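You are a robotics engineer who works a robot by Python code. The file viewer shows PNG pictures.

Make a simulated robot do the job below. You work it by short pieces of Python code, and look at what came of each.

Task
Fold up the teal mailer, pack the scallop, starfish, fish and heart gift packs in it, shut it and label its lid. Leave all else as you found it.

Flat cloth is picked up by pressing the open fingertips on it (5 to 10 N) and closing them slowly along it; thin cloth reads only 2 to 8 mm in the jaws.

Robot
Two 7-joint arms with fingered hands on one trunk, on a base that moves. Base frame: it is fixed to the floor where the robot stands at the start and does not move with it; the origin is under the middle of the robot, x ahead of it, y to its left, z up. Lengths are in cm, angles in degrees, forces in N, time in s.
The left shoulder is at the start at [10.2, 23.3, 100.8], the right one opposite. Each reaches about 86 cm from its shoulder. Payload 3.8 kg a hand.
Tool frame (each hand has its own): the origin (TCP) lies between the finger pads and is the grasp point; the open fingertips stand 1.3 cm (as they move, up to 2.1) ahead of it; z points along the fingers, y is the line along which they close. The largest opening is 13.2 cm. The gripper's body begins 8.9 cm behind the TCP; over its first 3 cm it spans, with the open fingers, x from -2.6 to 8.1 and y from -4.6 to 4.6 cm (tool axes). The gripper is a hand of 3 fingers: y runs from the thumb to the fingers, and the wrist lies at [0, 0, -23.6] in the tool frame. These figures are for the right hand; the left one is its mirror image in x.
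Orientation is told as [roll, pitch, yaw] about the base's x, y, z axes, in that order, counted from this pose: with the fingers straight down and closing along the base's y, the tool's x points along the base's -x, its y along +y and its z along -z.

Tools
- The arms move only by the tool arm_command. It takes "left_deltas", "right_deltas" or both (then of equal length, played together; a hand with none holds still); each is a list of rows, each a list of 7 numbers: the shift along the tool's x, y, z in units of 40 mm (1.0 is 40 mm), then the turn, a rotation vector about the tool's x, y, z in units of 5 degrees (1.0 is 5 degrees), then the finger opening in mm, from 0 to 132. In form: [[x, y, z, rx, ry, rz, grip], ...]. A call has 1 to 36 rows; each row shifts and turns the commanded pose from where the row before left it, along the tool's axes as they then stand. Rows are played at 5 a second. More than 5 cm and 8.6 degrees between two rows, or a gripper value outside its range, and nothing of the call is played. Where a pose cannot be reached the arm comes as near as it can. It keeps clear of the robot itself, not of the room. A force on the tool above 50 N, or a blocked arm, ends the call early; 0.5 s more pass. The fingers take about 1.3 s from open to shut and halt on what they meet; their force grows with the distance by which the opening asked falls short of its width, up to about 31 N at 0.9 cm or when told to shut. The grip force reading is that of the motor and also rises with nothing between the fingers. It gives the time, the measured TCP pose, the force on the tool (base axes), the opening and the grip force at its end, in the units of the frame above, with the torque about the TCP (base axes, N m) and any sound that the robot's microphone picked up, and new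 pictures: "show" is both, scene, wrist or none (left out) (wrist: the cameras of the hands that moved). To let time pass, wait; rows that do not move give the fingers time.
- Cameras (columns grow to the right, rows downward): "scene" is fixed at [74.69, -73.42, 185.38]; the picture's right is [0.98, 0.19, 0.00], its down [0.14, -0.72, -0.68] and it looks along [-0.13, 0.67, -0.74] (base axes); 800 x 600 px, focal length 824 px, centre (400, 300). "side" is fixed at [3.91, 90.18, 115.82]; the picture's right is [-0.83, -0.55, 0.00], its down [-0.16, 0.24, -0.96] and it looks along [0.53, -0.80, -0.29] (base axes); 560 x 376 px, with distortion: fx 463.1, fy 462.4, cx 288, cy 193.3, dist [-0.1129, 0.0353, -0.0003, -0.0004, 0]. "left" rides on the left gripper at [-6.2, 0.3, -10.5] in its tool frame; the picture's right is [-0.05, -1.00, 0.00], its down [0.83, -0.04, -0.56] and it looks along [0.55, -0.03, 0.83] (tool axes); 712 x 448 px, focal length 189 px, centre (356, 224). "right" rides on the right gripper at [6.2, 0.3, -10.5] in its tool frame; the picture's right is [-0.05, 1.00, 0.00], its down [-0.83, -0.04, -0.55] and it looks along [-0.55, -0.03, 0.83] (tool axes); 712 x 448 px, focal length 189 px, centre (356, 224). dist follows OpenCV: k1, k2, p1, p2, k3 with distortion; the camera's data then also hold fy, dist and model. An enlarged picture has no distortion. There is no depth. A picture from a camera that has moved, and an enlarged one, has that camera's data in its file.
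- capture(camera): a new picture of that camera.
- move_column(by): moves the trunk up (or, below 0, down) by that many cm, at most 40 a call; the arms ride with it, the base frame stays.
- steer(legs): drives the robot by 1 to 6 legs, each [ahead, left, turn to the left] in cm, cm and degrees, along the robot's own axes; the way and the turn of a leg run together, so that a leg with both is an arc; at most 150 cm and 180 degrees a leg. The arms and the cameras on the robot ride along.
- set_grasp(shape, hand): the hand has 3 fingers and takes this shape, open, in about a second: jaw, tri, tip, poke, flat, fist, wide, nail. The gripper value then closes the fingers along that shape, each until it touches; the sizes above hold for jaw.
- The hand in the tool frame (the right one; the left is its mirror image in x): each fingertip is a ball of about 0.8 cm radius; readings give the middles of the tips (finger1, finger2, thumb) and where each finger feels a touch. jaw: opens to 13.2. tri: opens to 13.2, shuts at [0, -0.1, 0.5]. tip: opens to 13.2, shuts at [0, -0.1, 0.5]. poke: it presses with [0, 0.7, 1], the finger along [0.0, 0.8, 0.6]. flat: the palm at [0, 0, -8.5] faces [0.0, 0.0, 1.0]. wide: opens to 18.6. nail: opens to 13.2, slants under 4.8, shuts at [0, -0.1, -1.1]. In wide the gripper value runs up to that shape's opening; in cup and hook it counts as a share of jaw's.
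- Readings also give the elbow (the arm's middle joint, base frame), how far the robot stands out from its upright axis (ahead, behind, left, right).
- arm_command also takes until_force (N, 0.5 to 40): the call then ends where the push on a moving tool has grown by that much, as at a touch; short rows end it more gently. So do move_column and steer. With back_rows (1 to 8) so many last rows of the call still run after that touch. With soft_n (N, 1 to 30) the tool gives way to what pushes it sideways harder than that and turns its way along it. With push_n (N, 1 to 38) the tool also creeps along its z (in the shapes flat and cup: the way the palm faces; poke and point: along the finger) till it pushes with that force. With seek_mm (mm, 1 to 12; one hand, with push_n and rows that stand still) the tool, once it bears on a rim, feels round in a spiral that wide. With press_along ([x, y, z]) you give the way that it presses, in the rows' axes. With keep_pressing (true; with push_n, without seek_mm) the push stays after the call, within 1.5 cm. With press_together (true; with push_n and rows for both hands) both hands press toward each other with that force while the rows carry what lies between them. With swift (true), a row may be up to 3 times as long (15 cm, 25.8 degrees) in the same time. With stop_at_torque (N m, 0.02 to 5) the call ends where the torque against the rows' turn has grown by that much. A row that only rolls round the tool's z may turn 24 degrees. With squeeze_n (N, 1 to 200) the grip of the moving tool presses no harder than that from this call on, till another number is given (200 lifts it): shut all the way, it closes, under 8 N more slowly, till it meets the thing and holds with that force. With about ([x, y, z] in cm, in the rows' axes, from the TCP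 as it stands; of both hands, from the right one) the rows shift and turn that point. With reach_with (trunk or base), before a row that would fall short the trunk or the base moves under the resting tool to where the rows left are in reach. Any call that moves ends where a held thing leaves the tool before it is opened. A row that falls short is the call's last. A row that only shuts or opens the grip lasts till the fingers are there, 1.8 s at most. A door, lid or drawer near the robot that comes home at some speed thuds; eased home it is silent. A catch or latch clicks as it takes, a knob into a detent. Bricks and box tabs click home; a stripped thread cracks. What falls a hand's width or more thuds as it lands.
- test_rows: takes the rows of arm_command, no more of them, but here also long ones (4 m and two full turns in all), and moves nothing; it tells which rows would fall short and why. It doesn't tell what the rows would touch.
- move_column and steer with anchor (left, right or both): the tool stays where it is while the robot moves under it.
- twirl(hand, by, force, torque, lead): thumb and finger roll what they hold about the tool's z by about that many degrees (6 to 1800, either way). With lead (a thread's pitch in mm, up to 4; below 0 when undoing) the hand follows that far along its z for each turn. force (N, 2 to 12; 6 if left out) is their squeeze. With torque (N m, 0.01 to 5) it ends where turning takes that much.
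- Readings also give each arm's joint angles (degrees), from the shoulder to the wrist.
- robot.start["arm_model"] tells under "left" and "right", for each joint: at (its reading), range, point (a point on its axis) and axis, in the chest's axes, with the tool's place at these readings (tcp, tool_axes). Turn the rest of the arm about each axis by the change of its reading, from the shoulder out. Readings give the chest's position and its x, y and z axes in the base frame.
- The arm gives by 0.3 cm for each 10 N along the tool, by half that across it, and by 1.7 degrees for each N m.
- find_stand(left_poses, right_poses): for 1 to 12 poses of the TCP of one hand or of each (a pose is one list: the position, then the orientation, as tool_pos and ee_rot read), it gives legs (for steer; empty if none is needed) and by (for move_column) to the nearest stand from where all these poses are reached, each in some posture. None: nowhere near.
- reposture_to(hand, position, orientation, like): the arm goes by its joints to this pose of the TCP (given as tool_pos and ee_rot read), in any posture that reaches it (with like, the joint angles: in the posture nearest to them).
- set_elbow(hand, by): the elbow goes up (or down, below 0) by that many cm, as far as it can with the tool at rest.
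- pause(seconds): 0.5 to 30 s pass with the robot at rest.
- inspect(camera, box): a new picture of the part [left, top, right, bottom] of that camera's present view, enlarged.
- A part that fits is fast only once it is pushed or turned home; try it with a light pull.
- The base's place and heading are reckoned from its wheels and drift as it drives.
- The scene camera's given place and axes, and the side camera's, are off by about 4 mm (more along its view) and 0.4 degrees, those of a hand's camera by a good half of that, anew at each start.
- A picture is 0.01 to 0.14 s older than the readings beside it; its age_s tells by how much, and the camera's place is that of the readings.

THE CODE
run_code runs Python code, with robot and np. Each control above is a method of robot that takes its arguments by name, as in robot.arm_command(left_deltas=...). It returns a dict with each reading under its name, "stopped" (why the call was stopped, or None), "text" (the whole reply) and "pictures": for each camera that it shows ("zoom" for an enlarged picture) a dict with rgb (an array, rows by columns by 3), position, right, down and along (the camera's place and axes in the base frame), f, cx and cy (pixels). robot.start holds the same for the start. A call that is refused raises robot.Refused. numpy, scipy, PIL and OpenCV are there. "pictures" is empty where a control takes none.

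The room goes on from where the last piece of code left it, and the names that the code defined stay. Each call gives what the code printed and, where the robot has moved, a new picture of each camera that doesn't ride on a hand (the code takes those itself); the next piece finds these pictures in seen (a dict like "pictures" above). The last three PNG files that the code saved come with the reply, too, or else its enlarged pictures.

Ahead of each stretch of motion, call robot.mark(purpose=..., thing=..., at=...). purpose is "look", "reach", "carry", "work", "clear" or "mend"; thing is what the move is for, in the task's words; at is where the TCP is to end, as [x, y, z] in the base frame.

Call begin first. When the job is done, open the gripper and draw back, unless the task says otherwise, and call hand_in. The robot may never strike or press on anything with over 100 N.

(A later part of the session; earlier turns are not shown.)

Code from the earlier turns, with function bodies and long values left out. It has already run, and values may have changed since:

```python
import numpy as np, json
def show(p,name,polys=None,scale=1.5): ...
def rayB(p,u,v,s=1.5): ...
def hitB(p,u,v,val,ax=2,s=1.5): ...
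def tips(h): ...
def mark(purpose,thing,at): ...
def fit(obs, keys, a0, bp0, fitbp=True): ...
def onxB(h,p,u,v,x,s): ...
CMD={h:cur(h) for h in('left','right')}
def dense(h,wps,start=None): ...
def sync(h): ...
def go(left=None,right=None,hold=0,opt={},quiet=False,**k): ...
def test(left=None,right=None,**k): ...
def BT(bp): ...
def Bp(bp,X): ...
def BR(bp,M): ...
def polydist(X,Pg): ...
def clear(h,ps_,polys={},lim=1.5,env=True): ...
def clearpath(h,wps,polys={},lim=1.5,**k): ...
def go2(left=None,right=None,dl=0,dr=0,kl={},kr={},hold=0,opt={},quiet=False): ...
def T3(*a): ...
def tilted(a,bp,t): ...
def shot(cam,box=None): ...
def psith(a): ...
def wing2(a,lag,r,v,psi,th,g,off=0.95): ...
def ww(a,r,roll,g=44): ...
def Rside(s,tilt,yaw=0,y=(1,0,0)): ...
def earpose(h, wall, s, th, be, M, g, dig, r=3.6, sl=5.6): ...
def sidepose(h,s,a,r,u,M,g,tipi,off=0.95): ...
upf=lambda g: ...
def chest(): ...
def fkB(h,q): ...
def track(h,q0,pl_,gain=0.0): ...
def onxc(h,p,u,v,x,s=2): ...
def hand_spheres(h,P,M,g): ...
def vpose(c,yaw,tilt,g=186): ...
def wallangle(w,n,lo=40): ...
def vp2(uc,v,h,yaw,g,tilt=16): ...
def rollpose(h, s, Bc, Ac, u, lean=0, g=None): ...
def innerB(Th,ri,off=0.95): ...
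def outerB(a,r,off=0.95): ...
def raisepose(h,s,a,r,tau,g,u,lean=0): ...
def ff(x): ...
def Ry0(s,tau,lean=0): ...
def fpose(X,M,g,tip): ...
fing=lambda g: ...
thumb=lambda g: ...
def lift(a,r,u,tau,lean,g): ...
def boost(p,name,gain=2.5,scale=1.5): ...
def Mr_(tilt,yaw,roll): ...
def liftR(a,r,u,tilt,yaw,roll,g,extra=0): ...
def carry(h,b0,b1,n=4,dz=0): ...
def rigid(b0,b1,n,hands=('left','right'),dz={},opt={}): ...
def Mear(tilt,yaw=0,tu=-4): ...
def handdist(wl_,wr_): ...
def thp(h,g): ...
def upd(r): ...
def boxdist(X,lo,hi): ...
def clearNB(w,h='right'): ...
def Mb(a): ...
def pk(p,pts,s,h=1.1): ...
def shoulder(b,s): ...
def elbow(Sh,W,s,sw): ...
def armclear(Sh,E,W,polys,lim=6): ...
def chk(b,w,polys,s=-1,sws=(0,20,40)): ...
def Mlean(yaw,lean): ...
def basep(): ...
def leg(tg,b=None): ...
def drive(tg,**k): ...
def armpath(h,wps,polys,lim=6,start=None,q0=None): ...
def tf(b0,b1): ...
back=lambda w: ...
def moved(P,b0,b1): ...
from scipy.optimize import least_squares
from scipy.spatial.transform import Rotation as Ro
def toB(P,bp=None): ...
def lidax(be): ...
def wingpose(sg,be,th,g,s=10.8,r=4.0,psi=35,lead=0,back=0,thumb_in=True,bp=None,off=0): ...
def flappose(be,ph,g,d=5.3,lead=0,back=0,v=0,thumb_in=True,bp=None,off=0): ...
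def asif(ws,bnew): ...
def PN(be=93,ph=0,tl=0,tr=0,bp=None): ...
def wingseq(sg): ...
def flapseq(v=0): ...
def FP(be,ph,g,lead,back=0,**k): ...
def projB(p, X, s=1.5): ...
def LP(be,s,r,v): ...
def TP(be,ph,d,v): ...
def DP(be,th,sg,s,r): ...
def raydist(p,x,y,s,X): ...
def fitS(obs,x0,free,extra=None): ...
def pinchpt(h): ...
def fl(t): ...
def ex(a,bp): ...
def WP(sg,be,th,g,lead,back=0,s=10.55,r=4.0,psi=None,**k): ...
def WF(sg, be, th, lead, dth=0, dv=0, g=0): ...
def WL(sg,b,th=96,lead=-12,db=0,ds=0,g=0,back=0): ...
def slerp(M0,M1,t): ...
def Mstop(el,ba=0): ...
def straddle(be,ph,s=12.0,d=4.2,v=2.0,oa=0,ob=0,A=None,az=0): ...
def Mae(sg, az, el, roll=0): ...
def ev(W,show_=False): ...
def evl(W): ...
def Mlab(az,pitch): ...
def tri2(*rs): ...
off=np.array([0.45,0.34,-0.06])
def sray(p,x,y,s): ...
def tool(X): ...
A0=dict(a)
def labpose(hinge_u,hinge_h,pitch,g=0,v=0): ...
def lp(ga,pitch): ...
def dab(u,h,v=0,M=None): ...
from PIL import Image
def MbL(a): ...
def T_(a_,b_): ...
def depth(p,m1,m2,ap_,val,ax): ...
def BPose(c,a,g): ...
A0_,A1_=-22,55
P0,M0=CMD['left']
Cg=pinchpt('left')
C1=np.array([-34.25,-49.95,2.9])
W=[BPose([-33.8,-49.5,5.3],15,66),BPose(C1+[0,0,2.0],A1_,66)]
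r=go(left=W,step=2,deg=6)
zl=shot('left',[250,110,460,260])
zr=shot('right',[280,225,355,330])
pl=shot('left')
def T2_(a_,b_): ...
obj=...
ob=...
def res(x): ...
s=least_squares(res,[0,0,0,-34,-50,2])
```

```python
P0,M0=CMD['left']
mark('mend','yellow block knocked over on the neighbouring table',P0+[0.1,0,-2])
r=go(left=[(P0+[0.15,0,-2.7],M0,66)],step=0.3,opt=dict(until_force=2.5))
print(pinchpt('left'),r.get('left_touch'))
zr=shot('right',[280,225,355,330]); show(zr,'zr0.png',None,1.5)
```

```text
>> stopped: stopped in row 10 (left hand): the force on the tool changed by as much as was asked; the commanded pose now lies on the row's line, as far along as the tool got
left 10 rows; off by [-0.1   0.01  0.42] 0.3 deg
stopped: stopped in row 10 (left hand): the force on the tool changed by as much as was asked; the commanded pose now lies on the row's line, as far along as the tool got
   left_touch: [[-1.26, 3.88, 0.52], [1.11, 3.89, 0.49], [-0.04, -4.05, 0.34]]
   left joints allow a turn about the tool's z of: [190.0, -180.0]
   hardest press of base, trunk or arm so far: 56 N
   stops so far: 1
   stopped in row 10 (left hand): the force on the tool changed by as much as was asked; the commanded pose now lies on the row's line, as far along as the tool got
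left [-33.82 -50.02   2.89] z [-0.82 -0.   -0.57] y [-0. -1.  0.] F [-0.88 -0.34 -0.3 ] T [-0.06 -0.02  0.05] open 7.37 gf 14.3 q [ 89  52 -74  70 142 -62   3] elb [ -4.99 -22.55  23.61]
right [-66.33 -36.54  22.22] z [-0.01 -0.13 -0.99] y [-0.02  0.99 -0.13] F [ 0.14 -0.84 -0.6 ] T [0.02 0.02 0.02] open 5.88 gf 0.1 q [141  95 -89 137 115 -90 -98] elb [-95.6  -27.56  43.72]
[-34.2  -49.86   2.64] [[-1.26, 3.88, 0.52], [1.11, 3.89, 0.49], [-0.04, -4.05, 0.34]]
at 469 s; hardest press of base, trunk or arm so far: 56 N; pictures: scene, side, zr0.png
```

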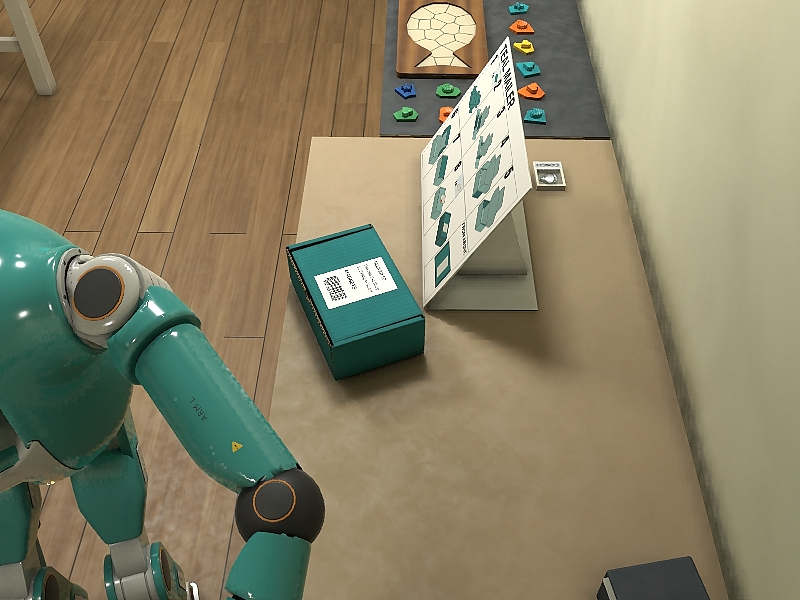

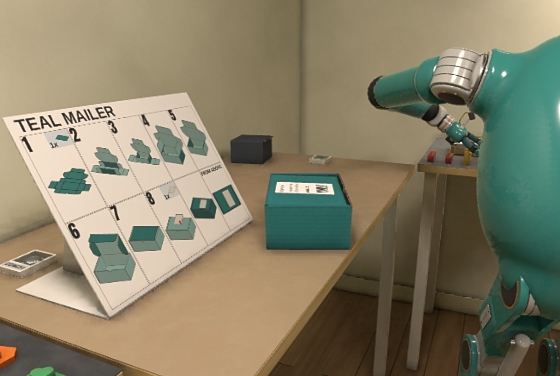

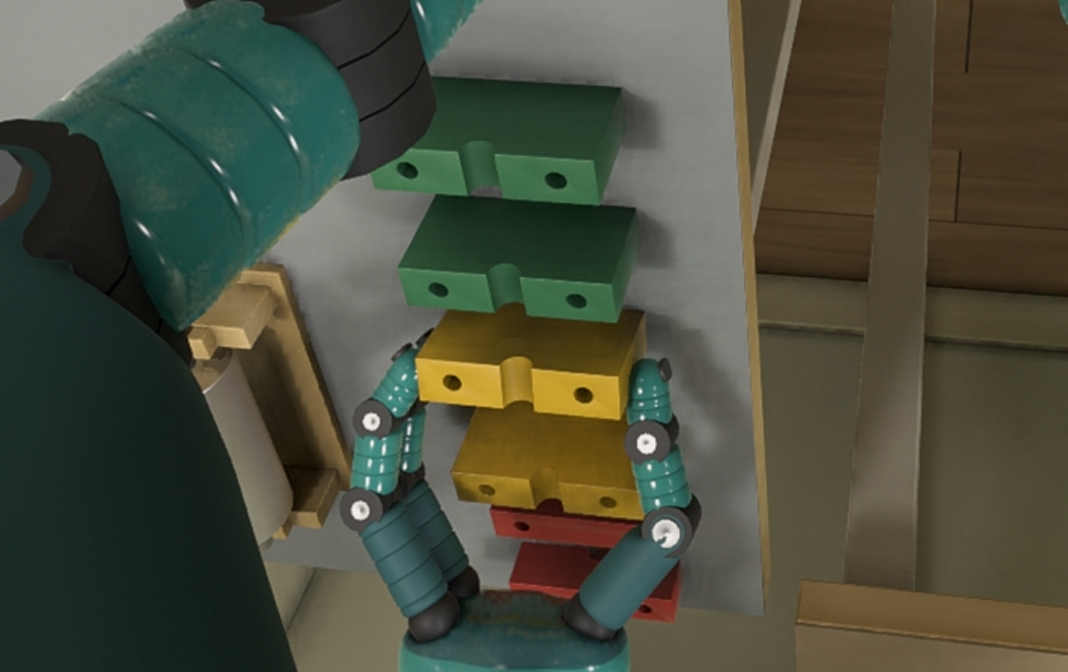

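```python
P0,M0=CMD['left']
r=go(left=[(P0,M0,98)],gstep=5,hold=2)
zl=shot('left',[250,110,460,260]); show(zl,'zl.png',None,1.5)
zr=shot('right',[280,225,355,330]); show(zr,'zr.png',None,1.5)
```

```text
left 9 rows; off by [-0.01  0.01  0.03] 0.1 deg
stopped: None
   left_mean force: [-0.02, 0.02, -0.24]
   right_mean force: [0.04, 0.07, 0.11]
   left joints allow a turn about the tool's z of: [190.0, -180.0]
   hardest press of base, trunk or arm so far: 56 N
   stops so far: 1
left [-33.83 -50.01   2.92] z [-0.82  0.   -0.57] y [-0. -1.  0.] F [ 0.87 -0.27 -0.4 ] T [-0.    0.03  0.  ] open 9.61 gf 0.1 q [ 89  52 -74  70 142 -62   3] elb [ -4.99 -22.55  23.61]
right [-66.33 -36.53  22.23] z [-0.01 -0.13 -0.99] y [-0.02  0.99 -0.13] F [0.22 0.06 0.3 ] T [ 0.03 -0.02  0.  ] open 5.88 gf 0.0 q [141  95 -89 137 115 -90 -98] elb [-95.6  -27.56  43.72]
at 472 s; hardest press of base, trunk or arm so far: 56 N; pictures: scene, side, zl.png, zr.png
```

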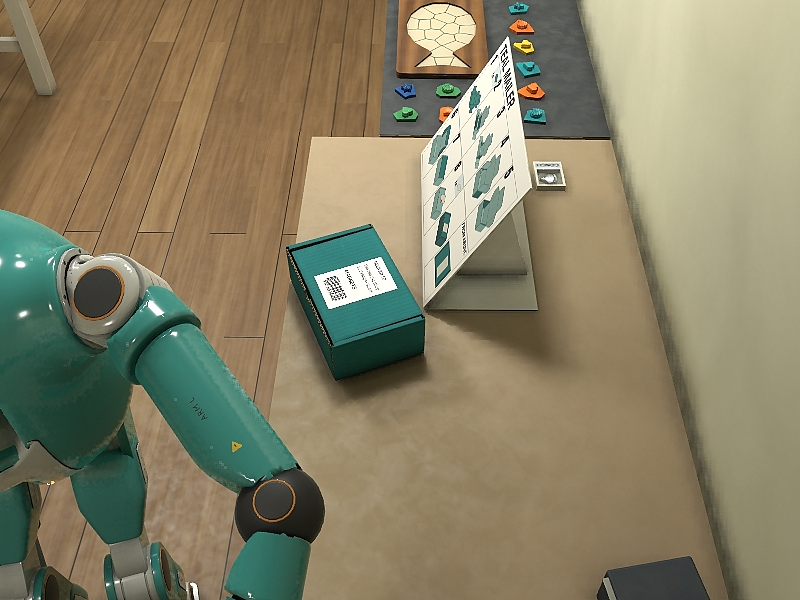

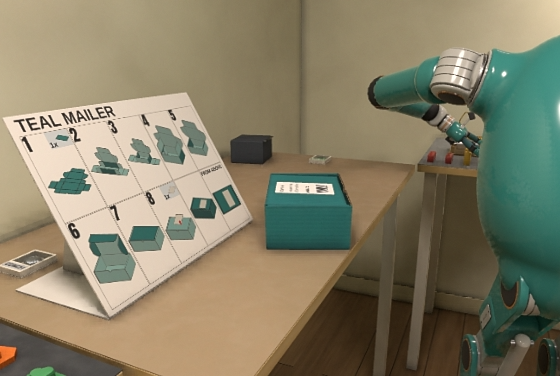

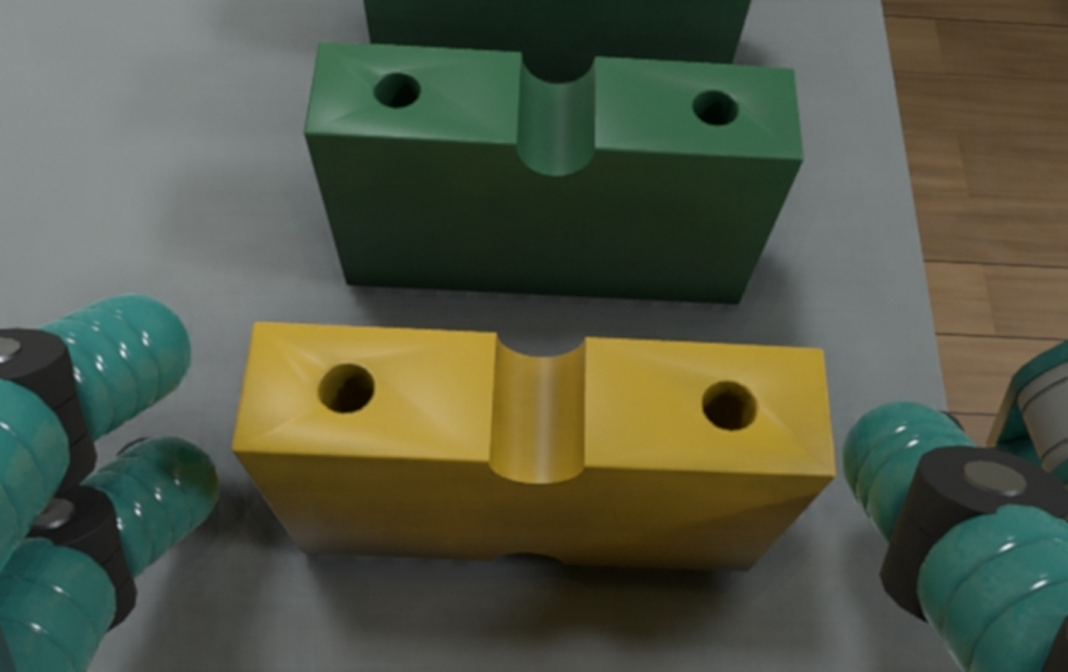

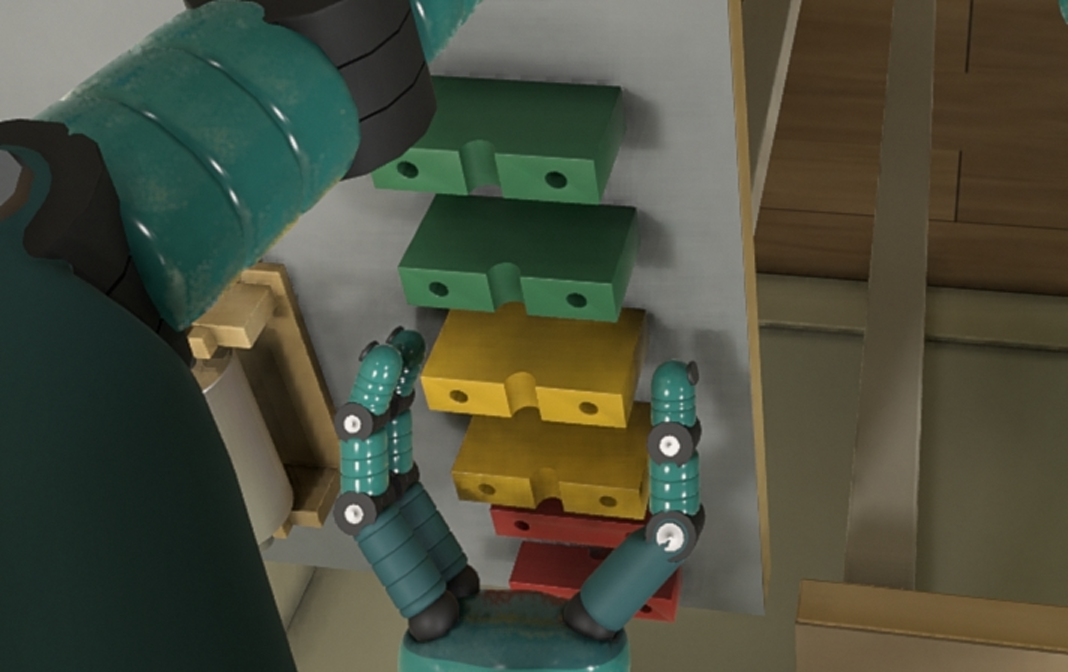

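```python
P0,M0=CMD['left']
W=[(P0+[0,0,6.5],M0,102),(np.array([-30,-38,19.]),MbL(38),102)]
test(left=W); armpath('left',W,PN(-2,90,89,89))
mark('clear','yellow block knocked over on the neighbouring table',W[-1][0])
r=go(left=W,step=2.5)
pl=shot('left'); show(pl,'l.png',None)
zb=shot('scene',[270,210,450,390]); show(zb,'zb.png',None,1.0)
zs2=shot('side',[245,155,375,260]); show(zs2,'zs2.png',None,1.5)
```

```text
4 rows: ['every row is in reach']
left arm {} | last q [111.  79. -77. 108. 134. -66.  33.] elbow [  2. -13.  37.] min elbow h 26 qmin [ 93.  54. -77.  73. 134. -66.   6.] qmax [111.  79. -74. 108. 142. -62.  33.]
left 9 rows; off by [0.12 0.07 0.08] 0.3 deg
stopped: None
   left joints allow a turn about the tool's z of: [220.0, -160.0]
   hardest press of base, trunk or arm so far: 56 N
   stops so far: 1
left [-29.88 -37.93  19.08] z [-0.62  0.   -0.78] y [-0. -1.  0.] F [-0.34  0.88 -0.7 ] T [0.01 0.01 0.01] open 10.09 gf 0.1 q [108  79 -75 108 133 -66  34] elb [  2.06 -13.33  37.14]
right [-66.32 -36.5   22.23] z [-0.01 -0.13 -0.99] y [-0.02  0.99 -0.13] F [0.36 0.85 0.1 ] T [-0.01  0.   -0.01] open 5.88 gf 0.0 q [140  95 -90 137 114 -89 -98] elb [-95.39 -27.25  44.27]
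at 474 s; hardest press of base, trunk or arm so far: 56 N; pictures: scene, side, l.png, zb.png, zs2.png
```

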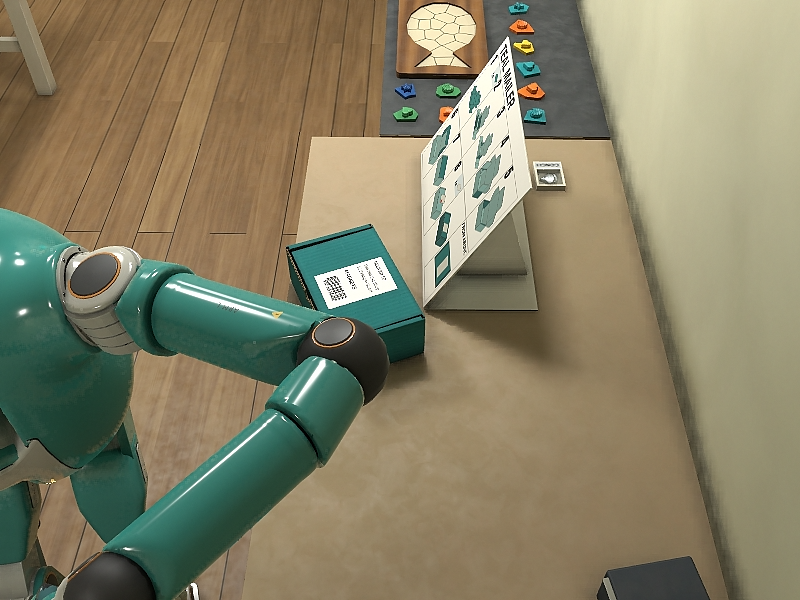

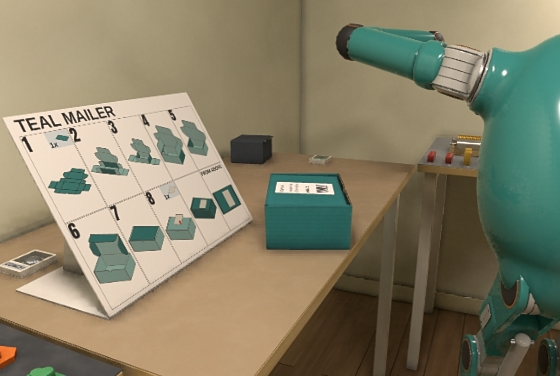

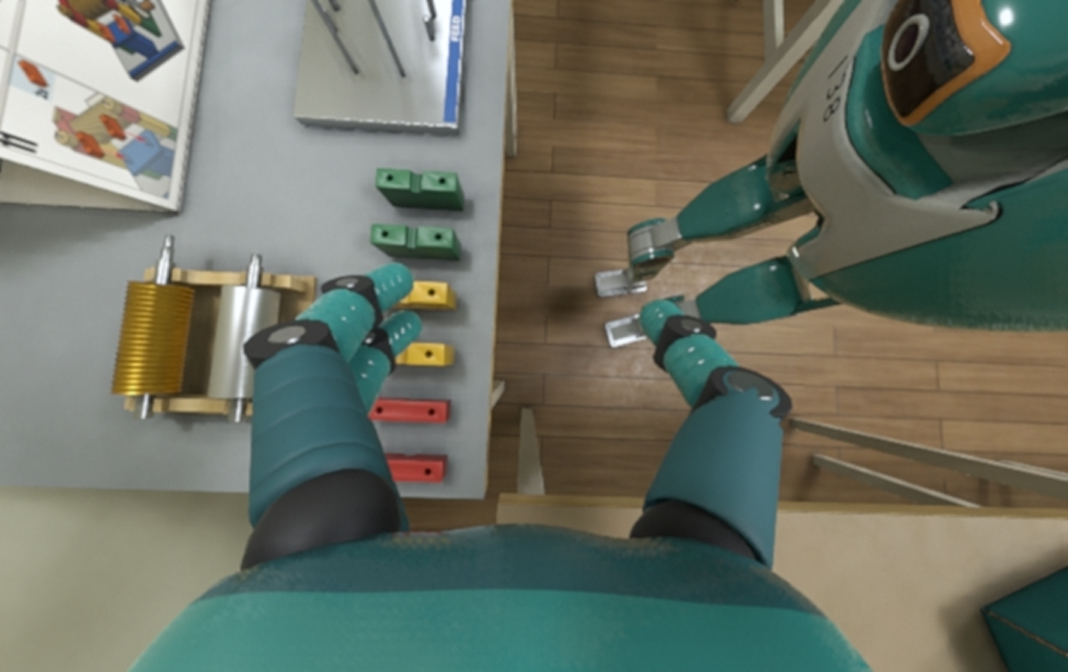

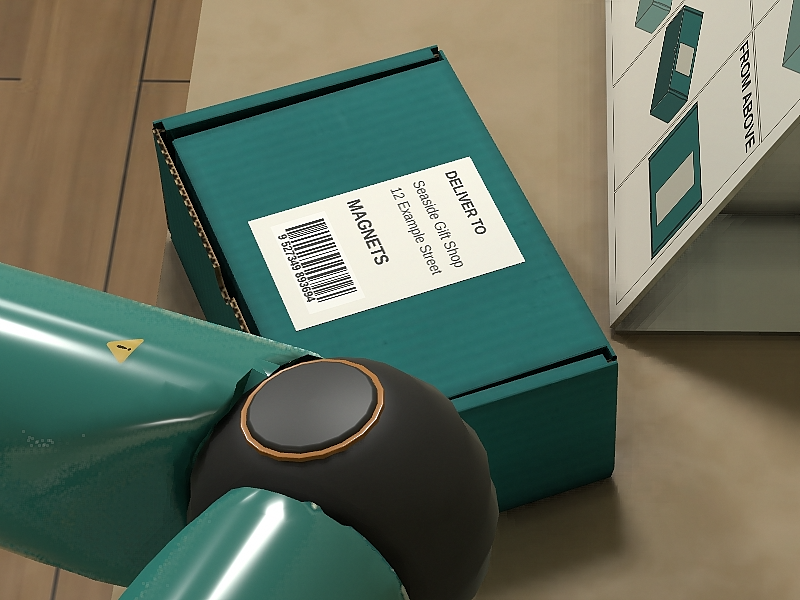

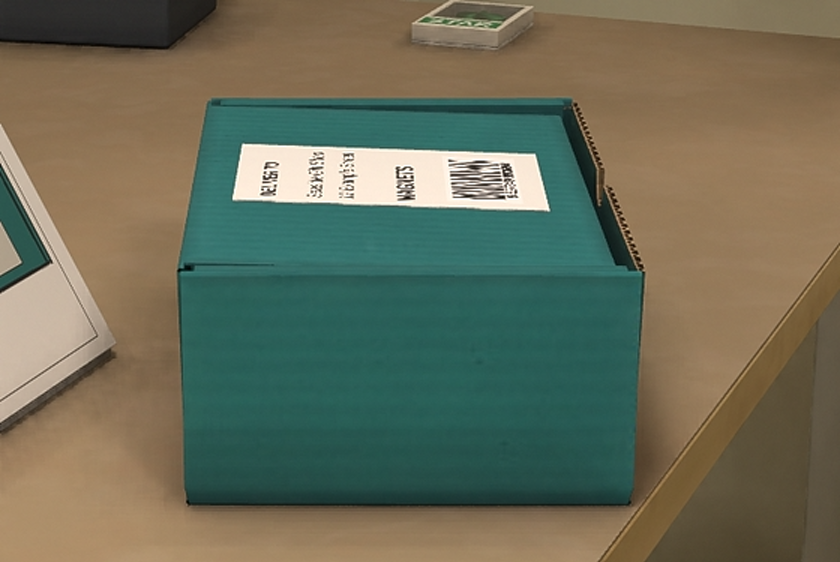

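```python
obs=[(zb,154,124,1,(-7.7,11.6,8.25),1),(zb,436,45,1,(7.6,11.6,8.25),1),(zb,618,363,1,(7.6,-11.6,8.25),1),(zb,612,475,1,(7.55,-11.6,-0.15),1)]
a3=fitS(obs,A0,['u','v','yaw']); BPf=np.array([a3['u'],a3['v'],a3['yaw']])
Lc=np.array([toB(hitB(zb,x,y,hh-0.06,s=1)-off,BPf) for x,y,hh in [(248,221,7.8),(470,157,8.2),(525,261,8.2),(296,331,7.8)]])
print(Lc.round(2),Lc.mean(0).round(2),np.degrees(np.arctan2(*((Lc[1]-Lc[0])+(Lc[2]-Lc[3]))[1::-1])))
now=shot('scene')['rgb']; st=robot.start['pictures']['scene']['rgb']
n2=shot('side')['rgb']; s2=robot.start['pictures']['side']['rgb']
W_=Image.new('RGB',(1600,976)); 
for im,xy in ((st,(0,0)),(now,(800,0)),(s2,(0,600)),(n2,(800,600))): W_.paste(Image.fromarray(np.ascontiguousarray(im)),xy)
W_.save('cmp.png')
```

```text
{'u': -0.22, 'v': 25.44, 'yaw': 22.14, 'be': 87.01, 'ph': 50.79, 'd': 5.21, 'vr': 1.41, 'tl': -0.56, 's': 10.55, 'r': 4.02, 'ou': 0.45, 'ov': 0.34, 'oh': -0.06, 'tr': 0.13}
res [0.13 0.13 0.11 0.06] [ 0.33 -0.01 -0.06]
[[-5.24  3.77  7.8 ]
 [ 6.18  3.46  8.2 ]
 [ 6.04 -4.1   8.2 ]
 [-5.4  -3.9   7.8 ]] [ 0.4  -0.19  8.  ] -1.294666958940717
at 474 s; hardest press of base, trunk or arm so far: 56 N; pictures: cmp.png
```

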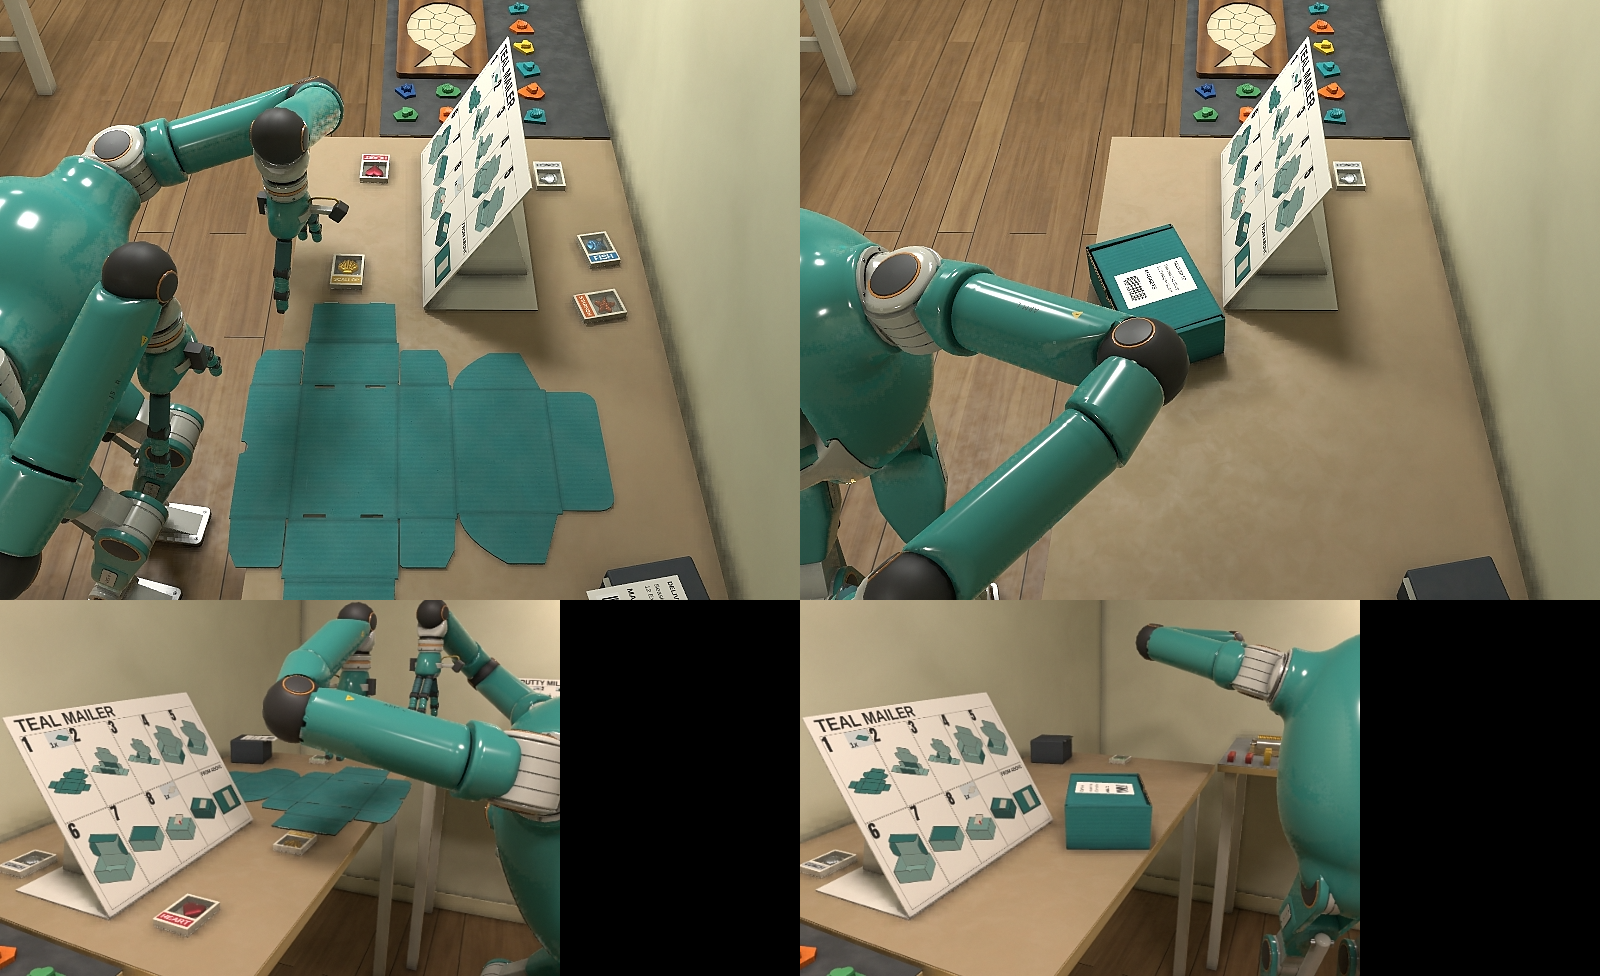

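Request:
hand_in()

```text
Handed in.
```

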